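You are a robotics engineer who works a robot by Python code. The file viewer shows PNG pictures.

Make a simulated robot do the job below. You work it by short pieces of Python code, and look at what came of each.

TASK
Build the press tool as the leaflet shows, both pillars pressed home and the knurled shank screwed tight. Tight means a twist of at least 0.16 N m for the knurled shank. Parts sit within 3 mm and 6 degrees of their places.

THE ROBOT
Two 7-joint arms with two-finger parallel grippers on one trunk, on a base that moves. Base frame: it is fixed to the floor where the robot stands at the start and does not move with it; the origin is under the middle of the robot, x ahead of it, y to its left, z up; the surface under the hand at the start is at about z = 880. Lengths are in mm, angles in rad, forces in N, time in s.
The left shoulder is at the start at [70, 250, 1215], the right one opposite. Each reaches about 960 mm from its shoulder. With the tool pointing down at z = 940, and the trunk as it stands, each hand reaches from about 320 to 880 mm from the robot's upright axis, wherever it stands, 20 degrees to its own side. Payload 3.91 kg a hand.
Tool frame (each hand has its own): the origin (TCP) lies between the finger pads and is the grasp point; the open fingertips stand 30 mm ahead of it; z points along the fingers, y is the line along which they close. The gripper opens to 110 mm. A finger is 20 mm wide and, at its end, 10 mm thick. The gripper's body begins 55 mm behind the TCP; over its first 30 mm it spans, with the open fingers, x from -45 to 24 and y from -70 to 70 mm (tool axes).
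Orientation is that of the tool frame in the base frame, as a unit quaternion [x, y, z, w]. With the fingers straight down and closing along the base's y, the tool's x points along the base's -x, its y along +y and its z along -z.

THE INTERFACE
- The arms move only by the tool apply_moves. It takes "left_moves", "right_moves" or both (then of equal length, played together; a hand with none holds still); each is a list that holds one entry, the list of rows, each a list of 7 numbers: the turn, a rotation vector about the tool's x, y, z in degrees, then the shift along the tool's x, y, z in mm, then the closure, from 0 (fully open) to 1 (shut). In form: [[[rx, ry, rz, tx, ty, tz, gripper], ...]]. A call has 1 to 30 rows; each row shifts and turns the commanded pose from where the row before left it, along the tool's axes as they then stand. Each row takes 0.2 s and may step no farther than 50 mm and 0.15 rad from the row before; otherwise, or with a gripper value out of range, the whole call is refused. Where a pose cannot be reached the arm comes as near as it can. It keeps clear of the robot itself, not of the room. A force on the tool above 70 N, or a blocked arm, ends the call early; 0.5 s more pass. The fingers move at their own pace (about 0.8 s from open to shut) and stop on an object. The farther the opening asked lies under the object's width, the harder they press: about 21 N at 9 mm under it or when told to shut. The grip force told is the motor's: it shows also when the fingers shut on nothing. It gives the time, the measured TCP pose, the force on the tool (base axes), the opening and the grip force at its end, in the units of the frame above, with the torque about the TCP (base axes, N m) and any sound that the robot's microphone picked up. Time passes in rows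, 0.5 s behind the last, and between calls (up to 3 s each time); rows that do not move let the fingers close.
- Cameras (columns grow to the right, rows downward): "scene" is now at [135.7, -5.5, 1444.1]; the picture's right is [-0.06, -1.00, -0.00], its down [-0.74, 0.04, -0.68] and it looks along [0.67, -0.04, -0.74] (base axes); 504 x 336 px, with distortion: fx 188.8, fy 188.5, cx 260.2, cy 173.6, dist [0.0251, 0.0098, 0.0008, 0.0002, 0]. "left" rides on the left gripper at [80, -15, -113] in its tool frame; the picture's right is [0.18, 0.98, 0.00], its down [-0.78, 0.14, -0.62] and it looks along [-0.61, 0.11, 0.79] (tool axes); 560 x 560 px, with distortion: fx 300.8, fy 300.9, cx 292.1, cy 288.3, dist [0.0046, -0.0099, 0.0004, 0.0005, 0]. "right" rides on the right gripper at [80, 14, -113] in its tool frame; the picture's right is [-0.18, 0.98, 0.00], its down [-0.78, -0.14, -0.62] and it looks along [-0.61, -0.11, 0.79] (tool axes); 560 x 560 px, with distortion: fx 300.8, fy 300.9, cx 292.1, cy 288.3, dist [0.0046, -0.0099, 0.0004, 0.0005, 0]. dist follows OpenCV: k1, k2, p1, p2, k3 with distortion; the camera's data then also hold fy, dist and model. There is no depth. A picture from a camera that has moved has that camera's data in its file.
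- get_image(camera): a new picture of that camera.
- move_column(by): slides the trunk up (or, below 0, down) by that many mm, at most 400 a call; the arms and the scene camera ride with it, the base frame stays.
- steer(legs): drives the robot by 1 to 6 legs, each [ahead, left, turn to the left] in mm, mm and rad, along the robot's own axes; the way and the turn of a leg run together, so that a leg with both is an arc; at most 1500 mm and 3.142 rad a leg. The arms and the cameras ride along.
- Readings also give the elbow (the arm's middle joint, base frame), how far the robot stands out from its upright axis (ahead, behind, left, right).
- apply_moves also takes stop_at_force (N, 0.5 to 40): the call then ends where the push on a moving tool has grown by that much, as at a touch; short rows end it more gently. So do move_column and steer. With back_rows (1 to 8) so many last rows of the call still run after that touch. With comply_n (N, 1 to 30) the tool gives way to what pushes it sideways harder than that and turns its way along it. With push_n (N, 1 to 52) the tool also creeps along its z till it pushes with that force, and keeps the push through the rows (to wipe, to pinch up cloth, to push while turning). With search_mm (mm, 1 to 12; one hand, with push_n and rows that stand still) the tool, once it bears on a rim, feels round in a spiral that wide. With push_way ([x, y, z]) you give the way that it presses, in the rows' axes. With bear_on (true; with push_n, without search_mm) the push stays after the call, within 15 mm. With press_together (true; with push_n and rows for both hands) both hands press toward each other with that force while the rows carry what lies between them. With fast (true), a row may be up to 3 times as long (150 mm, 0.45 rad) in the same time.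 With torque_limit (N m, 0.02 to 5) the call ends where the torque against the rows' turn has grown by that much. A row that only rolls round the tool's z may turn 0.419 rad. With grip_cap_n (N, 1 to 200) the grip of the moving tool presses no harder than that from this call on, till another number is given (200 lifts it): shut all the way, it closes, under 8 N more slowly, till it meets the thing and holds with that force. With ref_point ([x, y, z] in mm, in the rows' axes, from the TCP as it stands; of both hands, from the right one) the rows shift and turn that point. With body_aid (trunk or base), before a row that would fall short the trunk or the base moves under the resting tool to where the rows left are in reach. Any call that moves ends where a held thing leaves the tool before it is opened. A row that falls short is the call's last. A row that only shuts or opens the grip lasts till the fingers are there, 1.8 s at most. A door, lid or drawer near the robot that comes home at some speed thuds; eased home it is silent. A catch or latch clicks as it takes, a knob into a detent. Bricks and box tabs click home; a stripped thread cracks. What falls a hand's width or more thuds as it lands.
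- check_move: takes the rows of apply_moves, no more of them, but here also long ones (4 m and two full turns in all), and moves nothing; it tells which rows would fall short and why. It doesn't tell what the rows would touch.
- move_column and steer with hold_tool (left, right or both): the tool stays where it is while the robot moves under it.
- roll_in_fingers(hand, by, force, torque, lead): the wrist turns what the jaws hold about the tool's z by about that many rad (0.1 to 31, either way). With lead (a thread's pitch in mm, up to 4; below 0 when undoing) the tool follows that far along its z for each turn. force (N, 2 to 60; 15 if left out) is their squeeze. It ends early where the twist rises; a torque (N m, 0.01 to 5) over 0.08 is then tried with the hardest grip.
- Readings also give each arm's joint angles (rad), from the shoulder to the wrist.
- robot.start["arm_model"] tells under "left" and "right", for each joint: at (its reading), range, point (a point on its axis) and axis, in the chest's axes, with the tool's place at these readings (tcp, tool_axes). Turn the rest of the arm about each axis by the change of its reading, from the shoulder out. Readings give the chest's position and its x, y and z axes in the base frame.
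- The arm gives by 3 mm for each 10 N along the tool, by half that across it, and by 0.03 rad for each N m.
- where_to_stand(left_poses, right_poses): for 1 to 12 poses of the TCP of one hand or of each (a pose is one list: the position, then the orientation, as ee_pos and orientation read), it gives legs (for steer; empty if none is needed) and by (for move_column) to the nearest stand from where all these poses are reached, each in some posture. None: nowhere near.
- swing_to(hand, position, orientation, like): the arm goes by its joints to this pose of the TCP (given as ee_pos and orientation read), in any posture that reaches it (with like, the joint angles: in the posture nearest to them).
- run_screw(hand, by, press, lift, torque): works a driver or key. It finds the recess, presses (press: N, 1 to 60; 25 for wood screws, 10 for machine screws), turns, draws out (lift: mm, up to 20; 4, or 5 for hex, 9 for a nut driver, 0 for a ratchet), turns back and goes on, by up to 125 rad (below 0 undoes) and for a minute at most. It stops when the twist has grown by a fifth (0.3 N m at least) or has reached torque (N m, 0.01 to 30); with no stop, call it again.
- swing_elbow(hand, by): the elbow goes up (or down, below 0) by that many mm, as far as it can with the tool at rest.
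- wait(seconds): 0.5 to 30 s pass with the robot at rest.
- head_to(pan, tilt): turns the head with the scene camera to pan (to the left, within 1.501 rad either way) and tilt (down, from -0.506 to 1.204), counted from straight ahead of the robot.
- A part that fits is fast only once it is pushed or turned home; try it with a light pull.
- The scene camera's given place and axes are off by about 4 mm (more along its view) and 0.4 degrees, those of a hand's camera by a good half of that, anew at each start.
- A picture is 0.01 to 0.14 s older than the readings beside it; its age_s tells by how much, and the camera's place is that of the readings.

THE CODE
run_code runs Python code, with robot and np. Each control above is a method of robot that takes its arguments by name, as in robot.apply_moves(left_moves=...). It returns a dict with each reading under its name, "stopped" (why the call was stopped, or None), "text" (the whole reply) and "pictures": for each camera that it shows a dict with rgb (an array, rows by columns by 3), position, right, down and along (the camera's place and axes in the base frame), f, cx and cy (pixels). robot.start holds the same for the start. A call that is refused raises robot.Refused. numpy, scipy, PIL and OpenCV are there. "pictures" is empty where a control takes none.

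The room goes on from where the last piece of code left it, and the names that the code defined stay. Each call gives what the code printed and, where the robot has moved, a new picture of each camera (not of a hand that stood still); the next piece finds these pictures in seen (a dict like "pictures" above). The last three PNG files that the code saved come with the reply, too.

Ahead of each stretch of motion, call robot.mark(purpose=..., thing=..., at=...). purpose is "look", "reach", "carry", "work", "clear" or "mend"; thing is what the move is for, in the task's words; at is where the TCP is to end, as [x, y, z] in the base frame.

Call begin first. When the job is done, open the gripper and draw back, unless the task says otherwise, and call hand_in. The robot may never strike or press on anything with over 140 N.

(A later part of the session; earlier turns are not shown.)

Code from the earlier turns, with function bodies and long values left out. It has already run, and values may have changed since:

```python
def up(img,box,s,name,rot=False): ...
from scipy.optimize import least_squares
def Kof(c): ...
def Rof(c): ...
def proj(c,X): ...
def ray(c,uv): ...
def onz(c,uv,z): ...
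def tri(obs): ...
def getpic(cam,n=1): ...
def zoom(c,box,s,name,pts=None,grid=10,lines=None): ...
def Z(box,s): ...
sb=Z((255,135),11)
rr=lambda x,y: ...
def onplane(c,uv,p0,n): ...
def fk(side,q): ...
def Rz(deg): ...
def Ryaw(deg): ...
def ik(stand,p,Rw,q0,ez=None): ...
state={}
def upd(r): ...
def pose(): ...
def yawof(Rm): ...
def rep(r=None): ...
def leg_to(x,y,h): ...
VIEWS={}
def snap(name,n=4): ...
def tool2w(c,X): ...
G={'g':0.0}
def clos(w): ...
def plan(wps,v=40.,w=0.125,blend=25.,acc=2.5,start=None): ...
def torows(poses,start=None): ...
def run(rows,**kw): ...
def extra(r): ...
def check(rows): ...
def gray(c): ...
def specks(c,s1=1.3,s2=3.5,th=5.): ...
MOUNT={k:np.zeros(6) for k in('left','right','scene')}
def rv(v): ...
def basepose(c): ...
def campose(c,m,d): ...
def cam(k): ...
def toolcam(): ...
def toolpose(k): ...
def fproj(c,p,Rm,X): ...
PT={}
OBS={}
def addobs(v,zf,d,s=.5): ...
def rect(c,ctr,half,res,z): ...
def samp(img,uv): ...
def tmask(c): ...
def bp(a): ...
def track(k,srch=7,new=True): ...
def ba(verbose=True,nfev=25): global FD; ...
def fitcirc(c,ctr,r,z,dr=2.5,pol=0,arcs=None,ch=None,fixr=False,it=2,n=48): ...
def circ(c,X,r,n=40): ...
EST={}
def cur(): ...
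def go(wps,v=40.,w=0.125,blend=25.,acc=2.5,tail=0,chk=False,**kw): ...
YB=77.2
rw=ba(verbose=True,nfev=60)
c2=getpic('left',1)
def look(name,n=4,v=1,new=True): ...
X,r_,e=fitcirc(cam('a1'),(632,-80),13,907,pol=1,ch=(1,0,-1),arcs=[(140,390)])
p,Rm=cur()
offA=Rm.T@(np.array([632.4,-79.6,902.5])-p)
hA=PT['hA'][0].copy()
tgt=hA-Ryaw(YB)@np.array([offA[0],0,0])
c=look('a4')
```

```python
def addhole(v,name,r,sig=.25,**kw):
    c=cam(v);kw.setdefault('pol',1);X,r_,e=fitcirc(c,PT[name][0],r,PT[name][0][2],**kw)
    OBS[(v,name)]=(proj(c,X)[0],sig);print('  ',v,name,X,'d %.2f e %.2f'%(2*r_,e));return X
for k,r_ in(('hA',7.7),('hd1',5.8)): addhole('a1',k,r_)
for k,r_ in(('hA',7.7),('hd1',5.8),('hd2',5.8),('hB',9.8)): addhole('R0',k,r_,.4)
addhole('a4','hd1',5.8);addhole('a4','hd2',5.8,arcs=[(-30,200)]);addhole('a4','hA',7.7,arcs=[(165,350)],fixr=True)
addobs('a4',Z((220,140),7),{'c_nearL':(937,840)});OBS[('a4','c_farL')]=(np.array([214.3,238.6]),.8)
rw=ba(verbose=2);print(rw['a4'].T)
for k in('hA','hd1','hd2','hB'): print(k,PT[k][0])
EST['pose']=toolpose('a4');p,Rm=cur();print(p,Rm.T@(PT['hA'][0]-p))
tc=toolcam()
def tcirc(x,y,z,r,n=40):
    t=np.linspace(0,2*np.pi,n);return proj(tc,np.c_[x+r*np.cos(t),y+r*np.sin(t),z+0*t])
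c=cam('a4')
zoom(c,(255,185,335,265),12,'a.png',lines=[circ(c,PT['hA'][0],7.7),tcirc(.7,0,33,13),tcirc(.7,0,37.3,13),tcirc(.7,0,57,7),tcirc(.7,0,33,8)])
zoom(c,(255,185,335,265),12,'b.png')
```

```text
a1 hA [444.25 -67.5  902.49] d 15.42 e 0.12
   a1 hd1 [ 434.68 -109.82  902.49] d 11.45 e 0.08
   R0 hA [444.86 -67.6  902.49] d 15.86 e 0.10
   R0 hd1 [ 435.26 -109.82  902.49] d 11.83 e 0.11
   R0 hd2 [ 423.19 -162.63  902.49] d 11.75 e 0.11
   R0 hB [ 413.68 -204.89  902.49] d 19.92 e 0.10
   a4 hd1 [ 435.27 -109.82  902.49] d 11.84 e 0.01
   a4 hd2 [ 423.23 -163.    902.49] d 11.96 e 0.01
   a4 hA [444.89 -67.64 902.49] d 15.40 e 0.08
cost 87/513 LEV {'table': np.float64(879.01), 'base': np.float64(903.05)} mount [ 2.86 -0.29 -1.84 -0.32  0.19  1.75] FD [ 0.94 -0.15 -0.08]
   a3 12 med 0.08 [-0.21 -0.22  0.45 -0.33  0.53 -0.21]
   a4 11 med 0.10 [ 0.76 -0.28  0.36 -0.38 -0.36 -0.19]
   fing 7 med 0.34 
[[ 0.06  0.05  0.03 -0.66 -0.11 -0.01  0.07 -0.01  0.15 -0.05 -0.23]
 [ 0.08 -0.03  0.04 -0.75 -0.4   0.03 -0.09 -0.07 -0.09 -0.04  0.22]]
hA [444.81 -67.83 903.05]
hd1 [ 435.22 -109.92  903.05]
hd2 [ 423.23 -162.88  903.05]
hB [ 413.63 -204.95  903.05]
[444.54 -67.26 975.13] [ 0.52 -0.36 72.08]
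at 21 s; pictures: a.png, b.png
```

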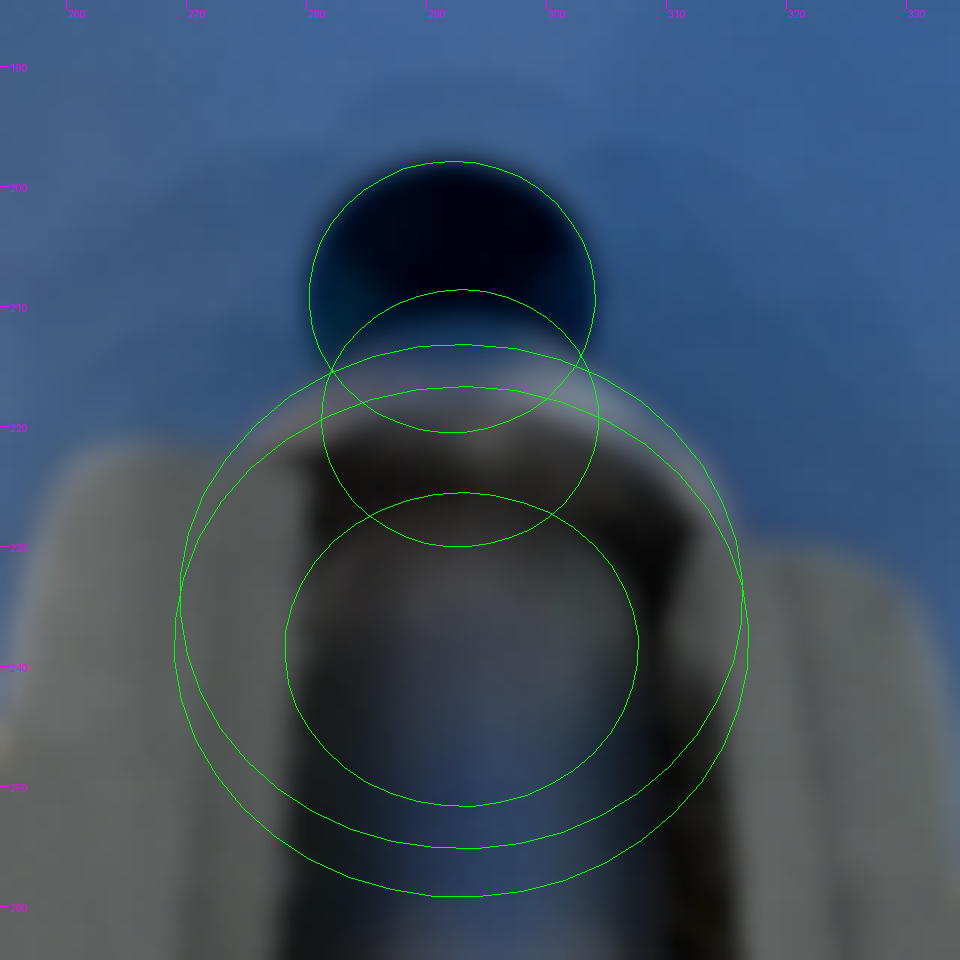

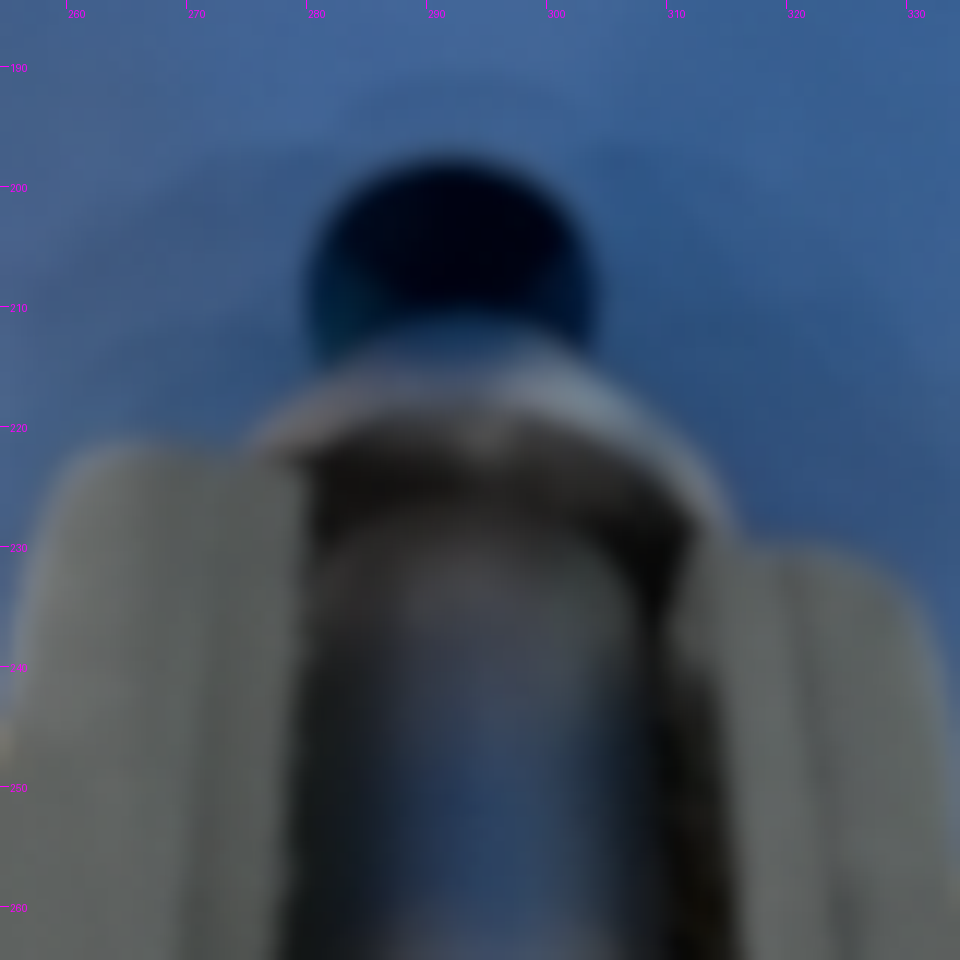

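```python
p,Rm=cur();t=PT['hA'][0]-Ryaw(YB)@np.array([0.3,0,0])
r=go([((t[0],t[1],965),YB,1.),((t[0],t[1],938),YB,1.)],v=4,acc=1,blend=1,stop_at_force=8)
c=look('a5',new=False)
```

```text
t 23.9 stop stopped in row 11 (left hand): the force on the tool changed by as much as was asked; the commanded pose now lies on the row's line, as far along as the tool got | p [445.7 -67.4 941.3] yaw 77.50 z [0.0, 0.0, -1.0] F [3.5, 0.0, -3.7] T [-0.03, -0.05, 0.02] open 15.8 gf 20.5
   q [1.267, 1.503, -1.532, 2.358, -1.778, 1.4, -0.442] elbow [341.3, 281.8, 1199.2] base [-57.1, -240.3, -0.472] chest [-50.7, -240.1, 1211.4]
   >> left joints allow a turn about the tool's z of: [2.443, -3.316]
   >> heard: snap
   >> stopped in row 11 (left hand): the force on the tool changed by as much as was asked; the commanded pose now lies on the row's line, as far along as the tool got
track (7, 0)
cost 92/537 LEV {'table': np.float64(879.15), 'base': np.float64(903.12)} mount [ 2.57 -0.43 -1.64 -0.35  0.22  1.93] FD [ 0.9  -0.16 -0.1 ]
   a5 7 med 0.10 [ 0.36 -0.56 -0.82 -0.32  0.06 -0.42]
   fing 7 med 0.36 
   tool [445.24 -67.03 940.47] yaw 77.56 z(mrad) [-0.07 -0.18] | minus reading [-0.46  0.37 -0.83] | cam-read [ 0.14  1.07 -1.41]
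at 24 s; pictures: scene, left
```

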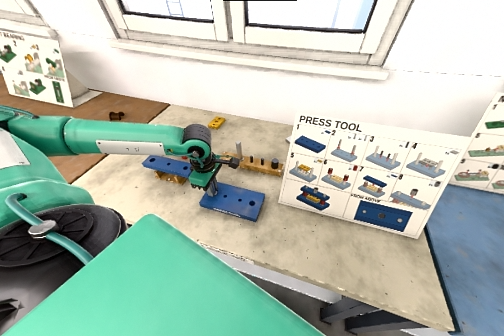

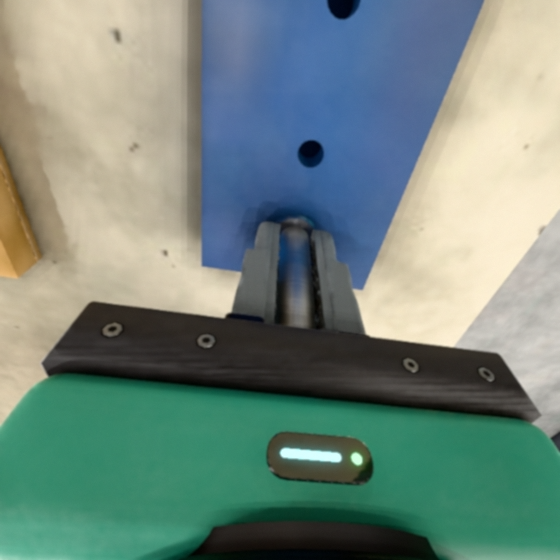

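```python
robot.mark(purpose='work',thing='thin pillar, pressed home',at=[445,-67.5,939])
r=run([[0,0,0,0,0,0,1.]]*4,push_n=30)
c=look('a6',new=False)
zoom(c,(255,185,335,265),12,'b.png',lines=[circ(c,PT['hA'][0],13),circ(c,PT['hA'][0]+[0,0,4],13)])
```

```text
t 25.1 stop None | p [445.6 -67.2 938.8] yaw 77.50 z [0.0028, -0.0003, -1.0] F [5.8, 5.4, 26.0] T [0.0, 0.35, -0.04] open 15.8 gf 21.0
   q [1.258, 1.499, -1.531, 2.351, -1.784, 1.395, -0.445] elbow [345.1, 286.7, 1201.1] base [-57.0, -240.3, -0.47] chest [-54.2, -240.7, 1212.8]
   >> left joints allow a turn about the tool's z of: [2.443, -3.316]
track (7, 0)
cost 95/557 LEV {'table': np.float64(879.11), 'base': np.float64(903.11)} mount [ 2.58 -0.27 -1.92 -0.32  0.22  1.91] FD [ 0.9  -0.16 -0.1 ]
   a6 7 med 0.10 [ 0.56 -0.24 -0.04  0.04 -0.43  0.37]
   fing 7 med 0.36 
   tool [445.01 -67.21 938.89] yaw 77.51 z(mrad) [ 2.15 -1.13] | minus reading [-0.59 -0.01  0.09] | cam-read [ 0.96  0.39 -0.79]
at 25 s; pictures: scene, b.png
```

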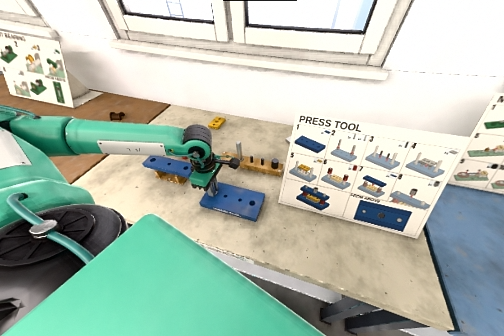

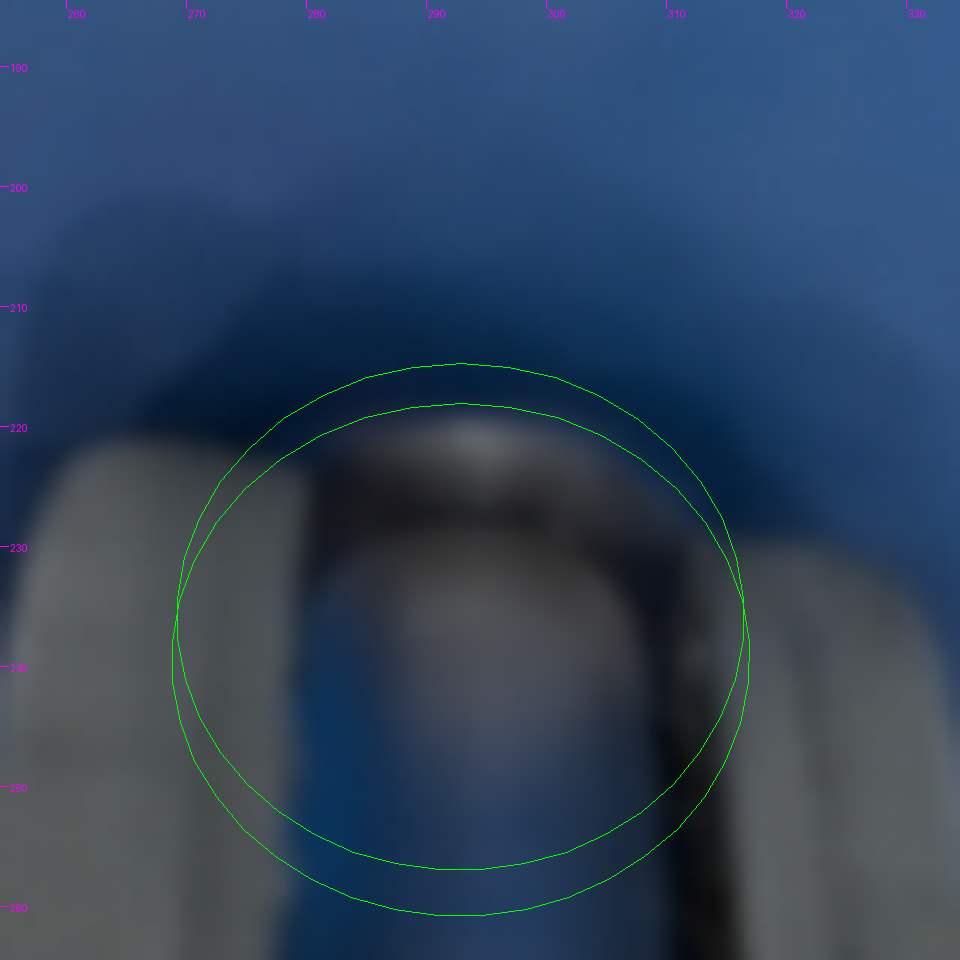

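```python
still=lambda g,n:[[0,0,0,0,0,0,g]]*n
r=run([[0,0,0,0,0,-2.5,1.]]*2+still(1.,2))
f=state['left_ft_force'][2];d=float(np.clip((f+8)*0.3,0,6));print(d)
r=run([[0,0,0,0,0,-d/2,1.]]*2+still(1.,2))
c=look('a7',new=False)
```

```text
t 25.9 stop None | p [445.6 -67.2 938.8] yaw 77.50 z [0.0028, -0.0003, -1.0] F [4.8, 4.4, 13.7] T [0.03, -0.02, -0.01] open 15.8 gf 21.1
   q [1.257, 1.501, -1.527, 2.353, -1.782, 1.396, -0.443] elbow [345.1, 286.7, 1201.1] base [-57.1, -240.3, -0.472] chest [-54.5, -239.8, 1211.3]
   >> left joints allow a turn about the tool's z of: [2.443, -3.316]
6.0
t 26.8 stop None | p [445.4 -67.2 938.8] yaw 77.50 z [0.0028, -0.0003, -1.0] F [8.4, 1.6, -2.9] T [-0.06, 0.21, -0.03] open 15.8 gf 20.8
   q [1.257, 1.503, -1.525, 2.36, -1.784, 1.396, -0.438] elbow [341.5, 285.5, 1201.3] base [-57.0, -240.4, -0.472] chest [-52.2, -240.1, 1212.5]
   >> left joints allow a turn about the tool's z of: [2.443, -3.316]
track (7, 0)
cost 98/577 LEV {'table': np.float64(879.08), 'base': np.float64(903.1)} mount [ 2.53 -0.15 -2.09 -0.3   0.23  1.9 ] FD [ 0.9  -0.16 -0.1 ]
   a7 7 med 0.11 [ 0.5  -0.26  0.04  0.08 -0.34  0.33]
   fing 7 med 0.37 
   tool [444.88 -67.14 938.86] yaw 77.53 z(mrad) [ 1.79 -0.98] | minus reading [-0.52  0.06  0.06] | cam-read [ 0.88  0.54 -0.82]
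at 27 s; pictures: scene
```

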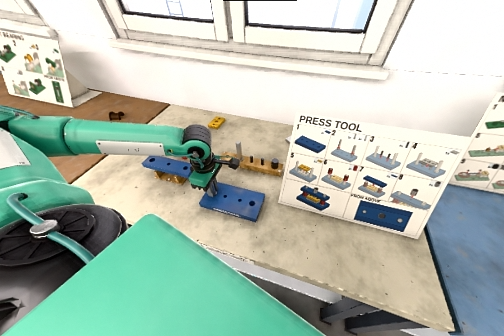

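```python
r=run([[0,0,0,0,0,-2.2,1.]]+still(1.,3))
c=look('a8',new=False)
```

```text
t 27.7 stop None | p [444.  -66.3 939.7] yaw 77.66 z [0.0028, -0.0003, -1.0] F [4.5, 1.4, -10.7] T [-0.04, -0.03, 0.12] open 15.8 gf 21.0
   q [1.255, 1.503, -1.524, 2.363, -1.784, 1.398, -0.433] elbow [341.5, 285.5, 1201.3] base [-57.1, -240.3, -0.472] chest [-52.0, -239.8, 1212.6]
   >> left joints allow a turn about the tool's z of: [2.443, -3.316]
track (9, 0)
cost 107/605 LEV {'table': np.float64(879.09), 'base': np.float64(903.15)} mount [ 3.06 -0.2  -2.41 -0.32  0.16  1.81] FD [ 0.93 -0.15 -0.09]
   a8 9 med 0.12 [ 0.42 -0.09 -0.22  0.21 -0.17  0.17]
   fing 7 med 0.36 
   tool [443.64 -67.02 938.83] yaw 77.73 z(mrad) [ 0.96 -0.6 ] | minus reading [-0.36 -0.72 -0.87] | cam-read [ 0.83  1.59 -0.15]
at 28 s; pictures: scene
```

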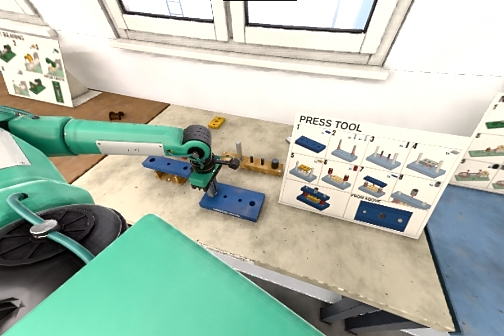

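```python
for k in('a1','a2','a3'): addhole(k,'pB_top',8.1,pol=-1,dr=1.2,ch=(0,0,1),sig=.4)
ba(verbose=False);pB=PT['pB_top'][0].copy();print(pB,fitcirc(cam('a3'),pB,15,907,pol=1,ch=(1,0,-1),arcs=[(170,350)]))
def unload():
    p,Rm=cur();F=np.array(state['left_ft_force']);EST['t']=state['t'];EST['pose']=(p-F*np.array([.15,.15,.3]),Rm)
EST['pose']=toolpose('a8');p0=cur()[0];unload();p,Rm=cur()
robot.mark(purpose='clear',thing='thin pillar',at=[float(p0[0]),float(p0[1]),1040])
st=cur()
rows=still(clos(38),1)+torows(plan([((p0[0],p0[1],1046),YB,clos(38))],v=40,acc=1.5,start=st),start=st)
rows2=torows(plan([((p0[0],p0[1],1050),YB,clos(38)),((pB[0],pB[1],1050),YB,clos(38)),((pB[0],pB[1],975),YB,clos(38))],v=36,blend=18,start=st),start=st)
G['g']=clos(38)
rows2=[[*x[:6],clos(38)] for x in rows2]
robot.mark(purpose='reach',thing='thick pillar',at=[float(pB[0]),float(pB[1]),940])
r=run(still(clos(38),1)+rows2)
c=look('b1')
```

```text
a1 pB_top [ 620.13 -133.31  990.84] d 16.21 e 0.01
   a2 pB_top [ 620.33 -133.12  990.84] d 16.35 e 0.13
   a3 pB_top [ 620.3  -133.17  990.84] d 16.14 e 0.06
[ 620.3  -133.34  991.19] (array([ 620.3, -132.6,  907. ]), np.float64(15.167158077088404), np.float64(0.02196064579724588))
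t 32.3 stop None | p [ 619.8 -135.2  975.1] yaw 76.76 z [0.0003, 0.0028, -1.0] F [-0.1, 0.7, -0.4] T [0.01, -0.01, 0.0] open 37.4 gf 0.0
   q [1.332, 1.159, -1.4, 1.819, -1.679, 1.546, -0.675] elbow [439.0, 191.4, 1180.3] base [-57.1, -240.3, -0.472] chest [-52.8, -241.7, 1215.3]
   >> left joints allow a turn about the tool's z of: [2.269, -3.665]
track (9, 1)
cost 116/637 LEV {'table': np.float64(879.17), 'base': np.float64(903.3)} mount [ 3.   -0.57 -2.1  -0.37  0.19  1.66] FD [ 0.97 -0.14 -0.1 ]
   b1 9 med 0.10 [ 0.34  0.08 -0.47 -0.1  -0.38  0.49]
   fing 7 med 0.34 
   tool [ 619.16 -135.77  975.26] yaw 76.81 z(mrad) [0.56 2.26] | minus reading [-0.64 -0.57  0.16] | cam-read [ 0.84  0.9  -0.41]
at 32 s; pictures: scene, left
```

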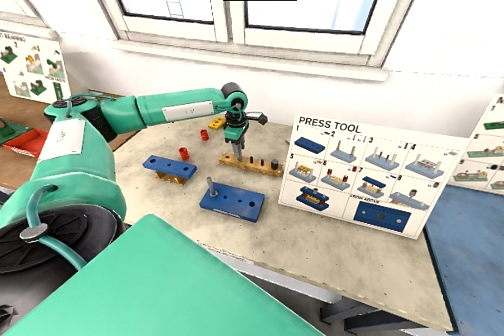

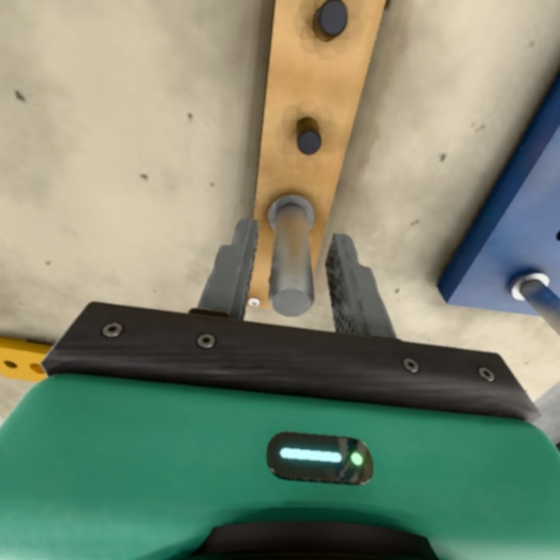

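```python
c=cam('b1');print(fitcirc(c,pB,15,907,pol=1,ch=(1,0,-1),arcs=[(170,350)]))
zoom(c,(260,0,370,170),6,'a.png')
pB=np.array([620.3,-132.9])
r=go([((pB[0],pB[1],958),YB,clos(34)),((pB[0],pB[1],940),YB,clos(27))],v=14,acc=1.5,blend=5)
r=run(still(1.,1))
c=look('b2')
```

```text
(array([ 620.32, -132.22,  907.  ]), np.float64(15.194522763877643), np.float64(0.10179932970832972))
t 34.1 stop None | p [ 623.4 -132.7  940. ] yaw 77.09 z [0.0053, -0.0034, -1.0] F [-0.4, 0.1, -0.4] T [0.02, -0.02, -0.01] open 26.8 gf 0.1
   q [1.274, 1.161, -1.417, 1.801, -1.719, 1.473, -0.684] elbow [433.8, 191.9, 1165.0] base [-57.1, -240.3, -0.472] chest [-52.7, -241.6, 1215.3]
   >> left joints allow a turn about the tool's z of: [2.269, -3.665]
t 34.8 stop None | p [ 623.3 -132.6  940.1] yaw 77.09 z [0.0012, -0.0016, -1.0] F [1.1, 1.9, -0.5] T [0.03, 0.06, 0.0] open 19.8 gf 20.8
   q [1.274, 1.159, -1.417, 1.798, -1.716, 1.477, -0.684] elbow [437.5, 193.3, 1168.8] base [-57.1, -240.3, -0.472] chest [-52.8, -241.5, 1215.3]
   >> left joints allow a turn about the tool's z of: [2.269, -3.665]
track (10, 0)
cost 129/665 LEV {'table': np.float64(879.19), 'base': np.float64(903.27)} mount [ 2.12 -0.33 -1.68 -0.31  0.33  1.72] FD [ 0.95 -0.15 -0.1 ]
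   b2 10 med 0.20 [ 0.67  0.03 -0.99 -0.55  0.34 -0.56]
   fing 7 med 0.35 
   tool [ 621.37 -131.56  939.28] yaw 77.15 z(mrad) [ 1.64 -2.8 ] | minus reading [-1.93  1.04 -0.82] | cam-read [ 1.16  0.8  -1.56]
at 35 s; pictures: scene, left, a.png
```

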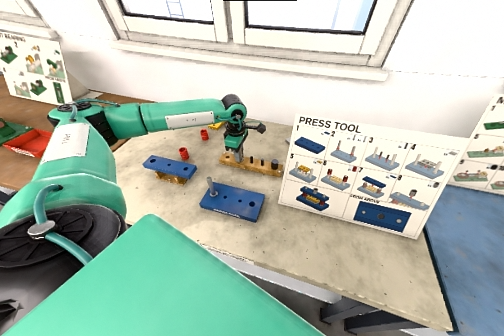

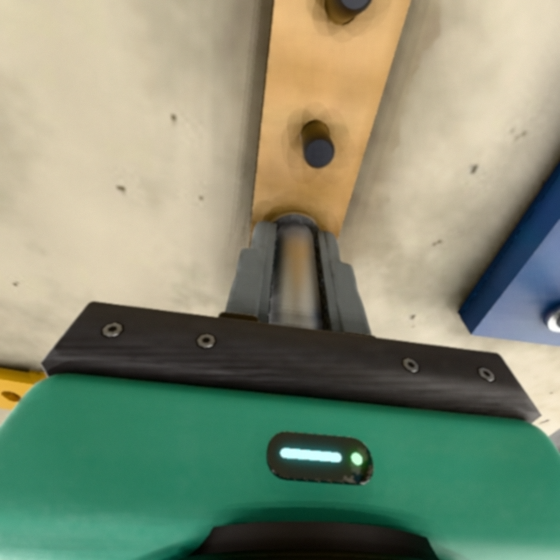

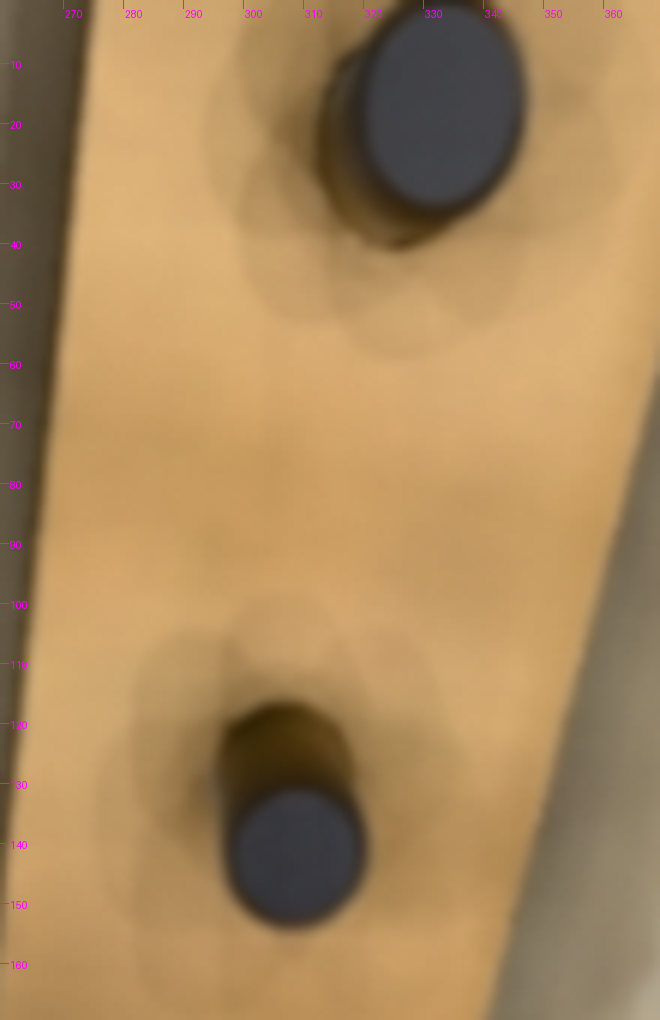

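```python
p,Rm=cur();offB=Rm.T@(np.array([620.3,-132.7,903])-p);print(offB)
tgt=PT['hB'][0]-Ryaw(YB)@np.array([offB[0],0,0])
robot.mark(purpose='carry',thing='thick pillar',at=[float(tgt[0]),float(tgt[1]),940])
r=go([((p[0],p[1],995),Rm,1.),((tgt[0]+25,tgt[1]+8,995),YB,1.),((tgt[0],tgt[1],975),YB,1.)],v=30,blend=12,tail=1,chk=True)
c=look('b3')
X,r_,e=fitcirc(c,PT['hB'][0],9.9,903.2,pol=1,arcs=[(165,350)],fixr=True);print(X,r_,e,PT['hB'][0])
p,Rm=cur();print(Rm.T@(X-p));tc=toolcam()
zoom(c,(255,185,335,265),12,'a.png',lines=[circ(c,X,9.9),tcirc(1.3,0,32,15),tcirc(1.3,0,36,15),tcirc(1.3,0,32,10)])
```

```text
[ 1.26  0.87 36.28]
t 37.7 stop None | p [ 412.8 -203.1  974.2] yaw 77.09 z [0.0012, -0.0016, -1.0] F [0.2, -0.7, -3.2] T [0.02, 0.04, 0.02] open 19.8 gf 21.0
   q [1.293, 1.084, -1.424, 2.365, -1.74, 1.59, -0.051] elbow [454.0, 167.0, 1162.2] base [-57.1, -240.3, -0.472] chest [-52.1, -241.2, 1215.1]
   >> left joints allow a turn about the tool's z of: [2.967, -2.967]
track (9, 8)
cost 142/699 LEV {'table': np.float64(879.38), 'base': np.float64(903.47)} mount [ 1.69 -0.51 -1.45 -0.34  0.42  1.76] FD [ 0.94 -0.16 -0.13]
   b3 9 med 0.12 [ 1.09 -0.7  -1.52 -0.42 -0.47 -0.23]
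   fing 7 med 0.39 
   tool [ 411.58 -203.27  974.46] yaw 77.11 z(mrad) [ 1.93 -2.81] | minus reading [-1.22 -0.17  0.26] | cam-read [ 0.82  0.49 -1.95]
[ 413.72 -204.38  903.2 ] 9.9 0.08851530167715893 [ 413.95 -204.41  903.47]
[ 0.44 -2.15 71.27]
at 38 s; pictures: scene, left, a.png
```

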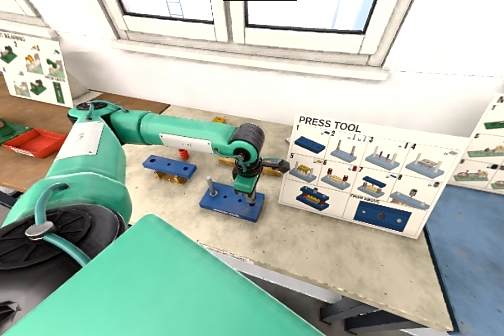

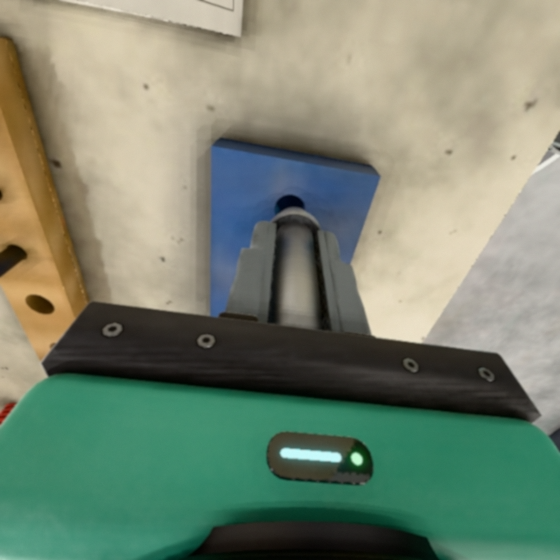

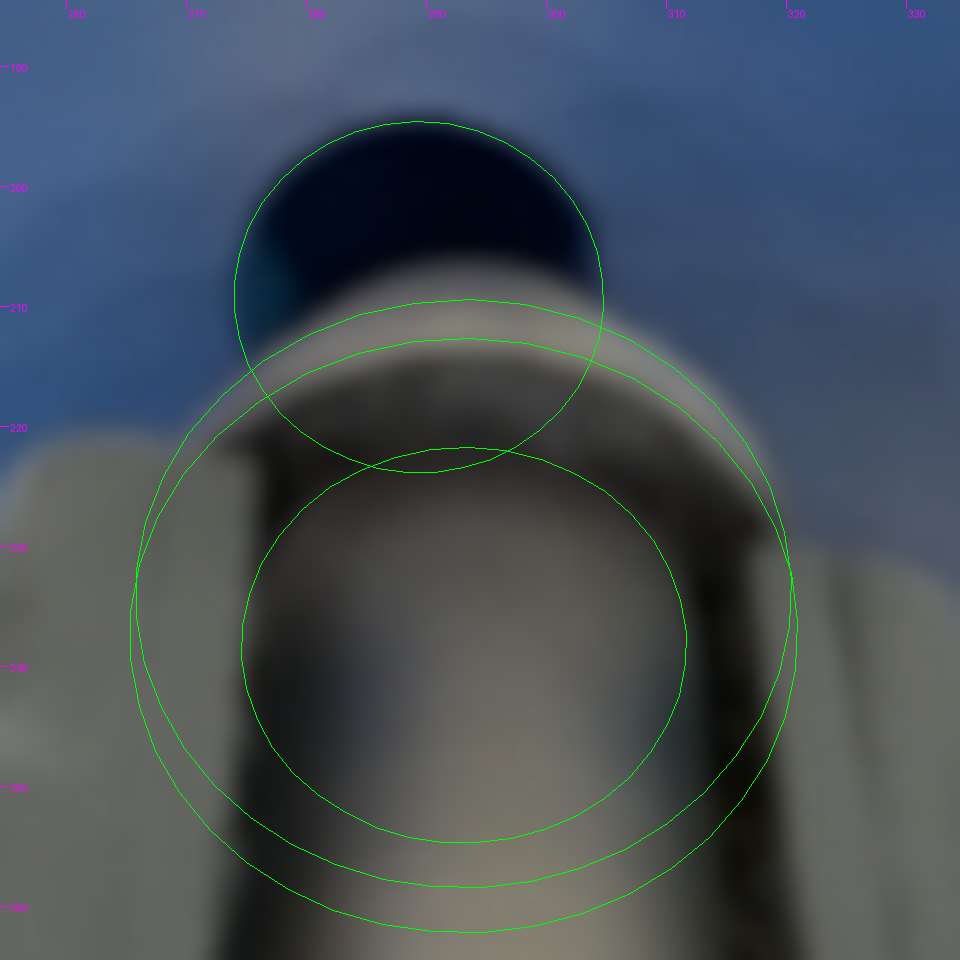

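```python
p,Rm=cur();t=X-Ryaw(YB)@np.array([1.1,0.3,0])
r=go([((t[0],t[1],967),YB,1.),((t[0],t[1],936),YB,1.)],v=4,acc=1,blend=1,stop_at_force=10)
c=look('b4',new=False)
```

```text
t 39.8 stop stopped in row 8 (left hand): the force on the tool changed by as much as was asked; the commanded pose now lies on the row's line, as far along as the tool got | p [ 416.7 -204.9  955.6] yaw 77.18 z [0.0047, 0.0037, -1.0] F [0.3, -1.3, 0.2] T [-0.08, -0.04, 0.02] open 19.8 gf 21.1
   q [1.274, 1.073, -1.466, 2.342, -1.785, 1.56, -0.058] elbow [455.6, 163.3, 1156.2] base [-57.0, -240.3, -0.472] chest [-53.6, -241.8, 1214.8]
   >> left joints allow a turn about the tool's z of: [2.967, -3.142]
   >> stopped in row 8 (left hand): the force on the tool changed by as much as was asked; the commanded pose now lies on the row's line, as far along as the tool got
track (16, 0)
cost 167/751 LEV {'table': np.float64(879.47), 'base': np.float64(903.56)} mount [ 1.85 -0.55 -1.51 -0.35  0.4   1.75] FD [ 0.94 -0.16 -0.15]
   b4 16 med 0.09 [ 0.64 -1.6   0.17 -0.29 -0.45  0.62]
   fing 7 med 0.39 
   tool [ 415.43 -205.23  955.36] yaw 77.14 z(mrad) [3.12 4.12] | minus reading [-1.27 -0.33 -0.24] | cam-read [0.99 0.84 0.38]
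at 40 s; pictures: scene, left
```

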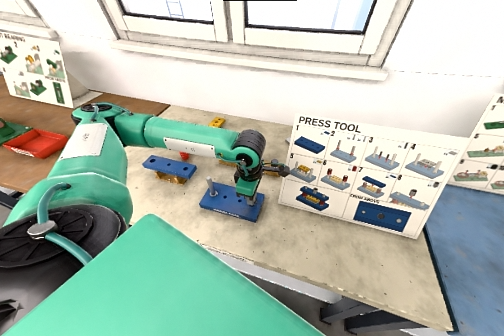

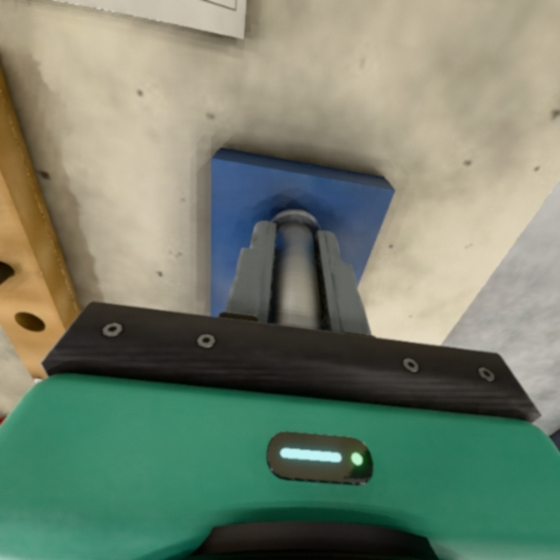

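```python
p,Rm=cur();tip=p+Rm@np.array([1.1,0.3,52]);d=X-tip;d[2]=0;print(d)
q=p+d*0.85
r=go([((q[0],q[1],p[2]+0.3),Rm,1.)],v=2,acc=1)
c=look('b5',new=False)
p,Rm=cur();print(X-(p+Rm@np.array([1.1,0.3,52])))
```

```text
[-1.34  1.64  0.  ]
t 40.3 stop None | p [ 415.4 -202.4  955.5] yaw 77.18 z [0.0022, 0.0069, -1.0] F [-0.4, 1.1, -3.1] T [-0.01, -0.01, -0.01] open 19.8 gf 21.6
   q [1.272, 1.075, -1.468, 2.347, -1.787, 1.562, -0.056] elbow [453.8, 164.8, 1155.1] base [-57.1, -240.3, -0.472] chest [-53.4, -241.7, 1214.8]
   >> left joints allow a turn about the tool's z of: [2.967, -3.142]
track (16, 0)
cost 191/789 LEV {'table': np.float64(879.59), 'base': np.float64(903.68)} mount [ 2.02 -0.07 -1.76 -0.28  0.39  1.74] FD [ 0.94 -0.16 -0.16]
   b5 16 med 0.15 [ 0.84  0.13 -0.29  0.1  -1.13  0.32]
   fing 7 med 0.37 
   tool [ 413.97 -203.86  955.  ] yaw 77.18 z(mrad) [1.52 5.57] | minus reading [-1.43 -1.46 -0.5 ] | cam-read [ 1.89  0.43 -0.09]
[0.2  0.2  0.21]
at 40 s; pictures: scene
```

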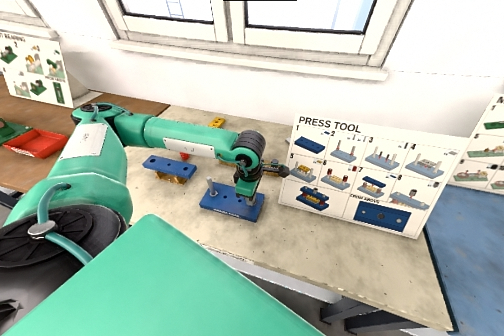

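```python
p,Rm=cur()
r=go([((p[0],p[1],935),Rm,1.)],v=4,acc=1,stop_at_force=14)
c=look('b6',new=False)
```

```text
t 41.7 stop None | p [ 415.7 -202.4  940.2] yaw 77.09 z [0.0016, 0.0012, -1.0] F [-1.4, 0.3, 5.3] T [-0.03, 0.12, -0.01] open 19.8 gf 20.7
   q [1.241, 1.077, -1.484, 2.334, -1.827, 1.534, -0.066] elbow [452.0, 167.6, 1147.6] base [-57.1, -240.3, -0.472] chest [-53.2, -242.2, 1216.7]
   >> left joints allow a turn about the tool's z of: [2.967, -3.142]
   >> heard: snap
track (14, 0)
cost 211/823 LEV {'table': np.float64(879.63), 'base': np.float64(903.71)} mount [ 2.06 -0.2  -1.58 -0.3   0.38  1.74] FD [ 0.94 -0.16 -0.17]
   b6 14 med 0.13 [-0.08 -0.96 -0.24 -0.48  0.06  0.05]
   fing 7 med 0.39 
   tool [ 414.53 -202.22  939.59] yaw 77.09 z(mrad) [0.94 2.35] | minus reading [-1.17  0.18 -0.61] | cam-read [ 0.5   1.43 -0.33]
at 42 s; pictures: scene, left
```

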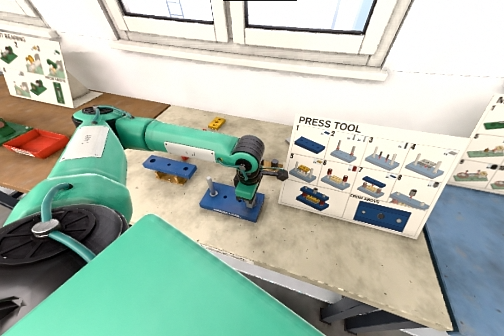

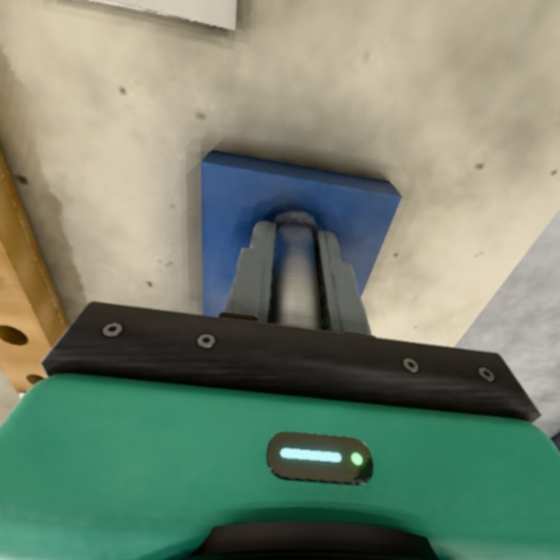

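```python
robot.mark(purpose='work',thing='thick pillar, pressed home',at=[414.5,-202.5,939])
r=run([[0,0,0,0,0,3.5,1.]]*2+still(1.,2))
f=state['left_ft_force'][2];d=float(np.clip((f+8)*0.36,0,13));print(d)
r=run([[0,0,0,0,0,-d/3,1.]]*3+still(1.,3))
c=look('b7',new=False)
```

```text
t 42.6 stop None | p [ 414.7 -202.1  937.7] yaw 77.09 z [0.0016, 0.0012, -1.0] F [-3.1, 2.5, 22.0] T [-0.01, 0.16, -0.05] open 19.8 gf 20.3
   q [1.237, 1.077, -1.482, 2.33, -1.827, 1.532, -0.072] elbow [451.9, 164.6, 1149.1] base [-57.1, -240.3, -0.47] chest [-55.5, -240.7, 1216.1]
   >> left joints allow a turn about the tool's z of: [2.967, -3.142]
10.799999999999999
t 43.9 stop None | p [ 414.7 -202.1  937.7] yaw 77.09 z [0.0016, 0.0012, -1.0] F [-2.9, 0.8, -5.6] T [-0.11, -0.05, -0.07] open 19.8 gf 21.1
   q [1.237, 1.077, -1.48, 2.335, -1.827, 1.536, -0.066] elbow [453.2, 167.8, 1149.3] base [-57.1, -240.3, -0.472] chest [-52.6, -241.0, 1215.0]
   >> left joints allow a turn about the tool's z of: [2.967, -3.142]
track (14, 0)
cost 222/857 LEV {'table': np.float64(879.6), 'base': np.float64(903.68)} mount [ 2.21 -0.29 -1.47 -0.31  0.36  1.69] FD [ 0.95 -0.15 -0.16]
   b7 14 med 0.14 [-0.76 -0.69 -0.07 -0.04  0.36  0.51]
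   fing 7 med 0.39 
   tool [ 414.36 -202.38  938.5 ] yaw 77.04 z(mrad) [0.74 2.3 ] | minus reading [-0.34 -0.28  0.8 ] | cam-read [ 0.61  2.43 -0.8 ]
at 44 s; pictures: scene
```

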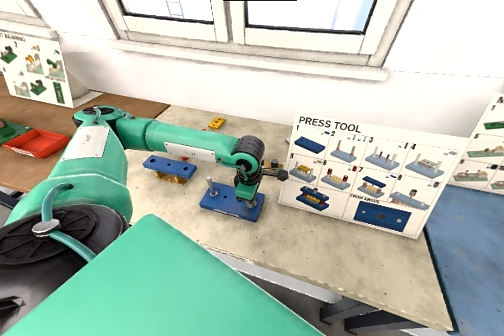

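```python
PT['d1_top']=[np.array([609.5,-182.5,934.]),None]
for k in('b1','b2'): addhole(k,'d1_top',4.5,pol=-1,ch=(-1,0,1),sig=.3)
addhole('b1','d2_top',4.5,pol=-1,ch=(-1,0,1),sig=.3)
addobs('S3',Z((130,105),7),{'d1_top':(850,355)},.4);addobs('S0',sb,{'d1_top':(499,408)},.4)
ba(verbose=False);print(PT['d1_top'][0],PT['d2_top'][0],PT['sh_top'][0])
c=cam('b1');zoom(c,(260,0,370,170),6,'a.png',lines=[circ(c,PT[k][0]+[0,0,dz],5) for k in('d1_top','d2_top') for dz in(0,903.6-PT[k][0][2])])
```

```text
b1 d1_top [ 609.23 -182.07  934.  ] d 10.21 e 0.17
   b2 d1_top [ 609.51 -182.12  934.  ] d 10.17 e 0.14
   b1 d2_top [ 599.27 -225.53  934.86] d 10.36 e 0.13
[ 609.4  -182.16  934.27] [ 599.25 -225.59  934.02] [ 588.39 -274.86  938.04]
at 44 s; pictures: a.png
```

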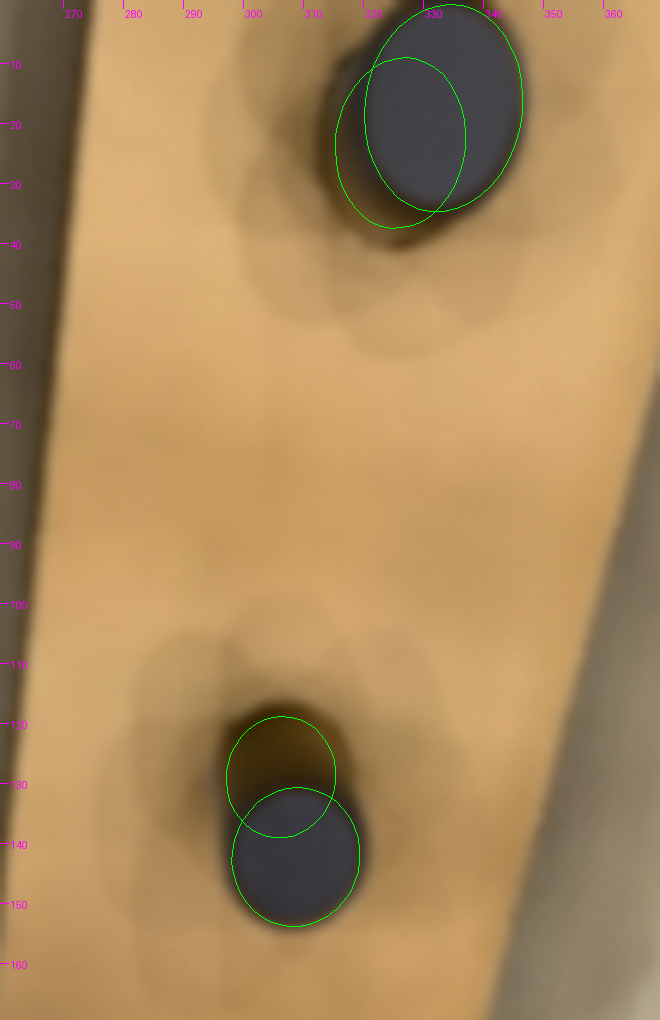

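```python
EST['pose']=toolpose('b7');p0=cur()[0];unload()
d1=PT['d1_top'][0].copy()
robot.mark(purpose='clear',thing='thick pillar',at=[float(p0[0]),float(p0[1]),1040])
G['g']=clos(36);st=cur()
poses=plan([((p0[0],p0[1],1050),YB,clos(36)),((d1[0]-20,d1[1]-2,1045),YB,clos(32)),((d1[0],d1[1],995),YB,clos(30)),((d1[0],d1[1],950),YB,clos(28))],v=36,blend=16,start=st)
rows=torows(poses,start=st)
r=run(still(clos(36),1))
robot.mark(purpose='reach',thing='first dowel',at=[float(d1[0]),float(d1[1]),950])
r=run(rows)
c=look('c1')
print(fitcirc(c,d1,5.1,934.2,pol=-1,ch=(-1,0,1)))
```

```text
t 45.9 stop None | p [ 414.2 -201.6  937.5] yaw 76.93 z [0.0003, 0.0028, -1.0] F [-0.1, 0.6, 0.6] T [-0.02, -0.01, -0.02] open 35.7 gf 0.1
   q [1.236, 1.079, -1.48, 2.337, -1.829, 1.536, -0.068] elbow [449.6, 168.0, 1148.8] base [-57.1, -240.3, -0.472] chest [-52.7, -241.3, 1215.1]
   >> left joints allow a turn about the tool's z of: [2.967, -3.142]
t 49.3 stop None | p [ 609.7 -181.   951. ] yaw 77.34 z [-0.0016, -0.0012, -1.0] F [-1.0, 0.6, -0.2] T [0.0, 0.02, -0.02] open 28.1 gf 0.1
   q [1.285, 1.059, -1.396, 1.805, -1.721, 1.527, -0.581] elbow [456.9, 157.5, 1162.2] base [-57.1, -240.3, -0.472] chest [-51.3, -240.0, 1218.3]
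   >> left joints allow a turn about the tool's z of: [2.443, -3.491]
track (8, 0)
cost 229/891 LEV {'table': np.float64(879.7), 'base': np.float64(903.76)} mount [ 2.01 -0.24 -1.41 -0.3   0.4   1.7 ] FD [ 0.95 -0.15 -0.17]
   c1 8 med 0.07 [ 0.78 -0.31 -0.1   0.14 -0.   -0.88]
   fing 7 med 0.39 
   tool [ 608.78 -181.37  949.29] yaw 77.36 z(mrad) [-3.79 -2.78] | minus reading [-0.92 -0.37 -1.71] | cam-read [ 1.26  1.53 -1.28]
(array([ 609.03, -183.2 ,  934.2 ]), np.float64(5.390448232240664), np.float64(0.17323384817295295))
at 49 s; pictures: scene, left
```

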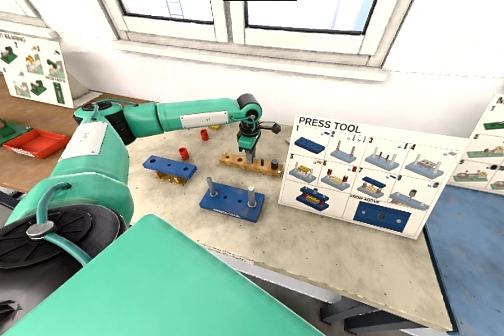

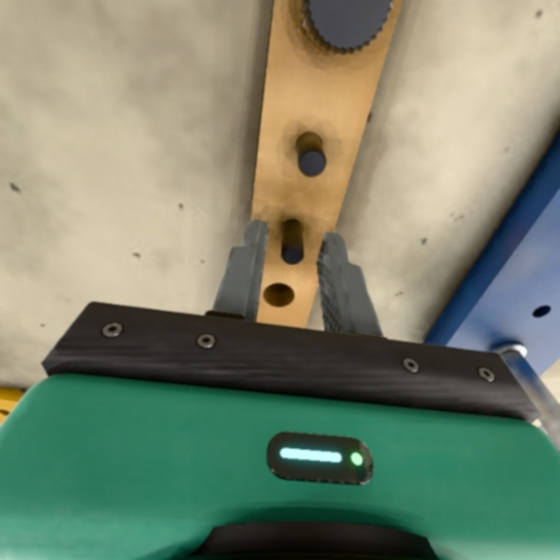

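```python
r=run(still(1.,1))
c=look('c2')
p,Rm=cur();off=Rm.T@(PT['d1_top'][0]-p);print(off);tc=toolcam()
zoom(c,(255,200,335,280),12,'a.png',lines=[tcirc(off[0],0,off[2],5.1),tcirc(off[0],0,off[2]+30.5,6)])
```

```text
t 49.9 stop None | p [ 609.1 -181.7  950.7] yaw 77.34 z [-0.0044, -0.0009, -1.0] F [0.2, 0.2, -0.3] T [-0.01, -0.03, 0.02] open 10.9 gf 21.2
   q [1.285, 1.058, -1.396, 1.803, -1.721, 1.529, -0.581] elbow [456.9, 157.5, 1162.2] base [-57.1, -240.3, -0.472] chest [-51.2, -240.1, 1218.3]
   >> left joints allow a turn about the tool's z of: [2.443, -3.491]
track (8, 0)
cost 234/913 LEV {'table': np.float64(879.83), 'base': np.float64(903.87)} mount [ 1.9  -0.21 -1.23 -0.29  0.42  1.67] FD [ 0.96 -0.15 -0.17]
   c2 8 med 0.09 [ 0.85  0.44  0.13  0.17 -0.47 -0.58]
   fing 7 med 0.39 
   tool [ 608.69 -181.99  949.58] yaw 77.35 z(mrad) [-5.01 -1.42] | minus reading [-0.41 -0.29 -1.12] | cam-read [ 0.99  0.65 -1.14]
[-0.04 -0.74 15.09]
at 50 s; pictures: scene, left, a.png
```

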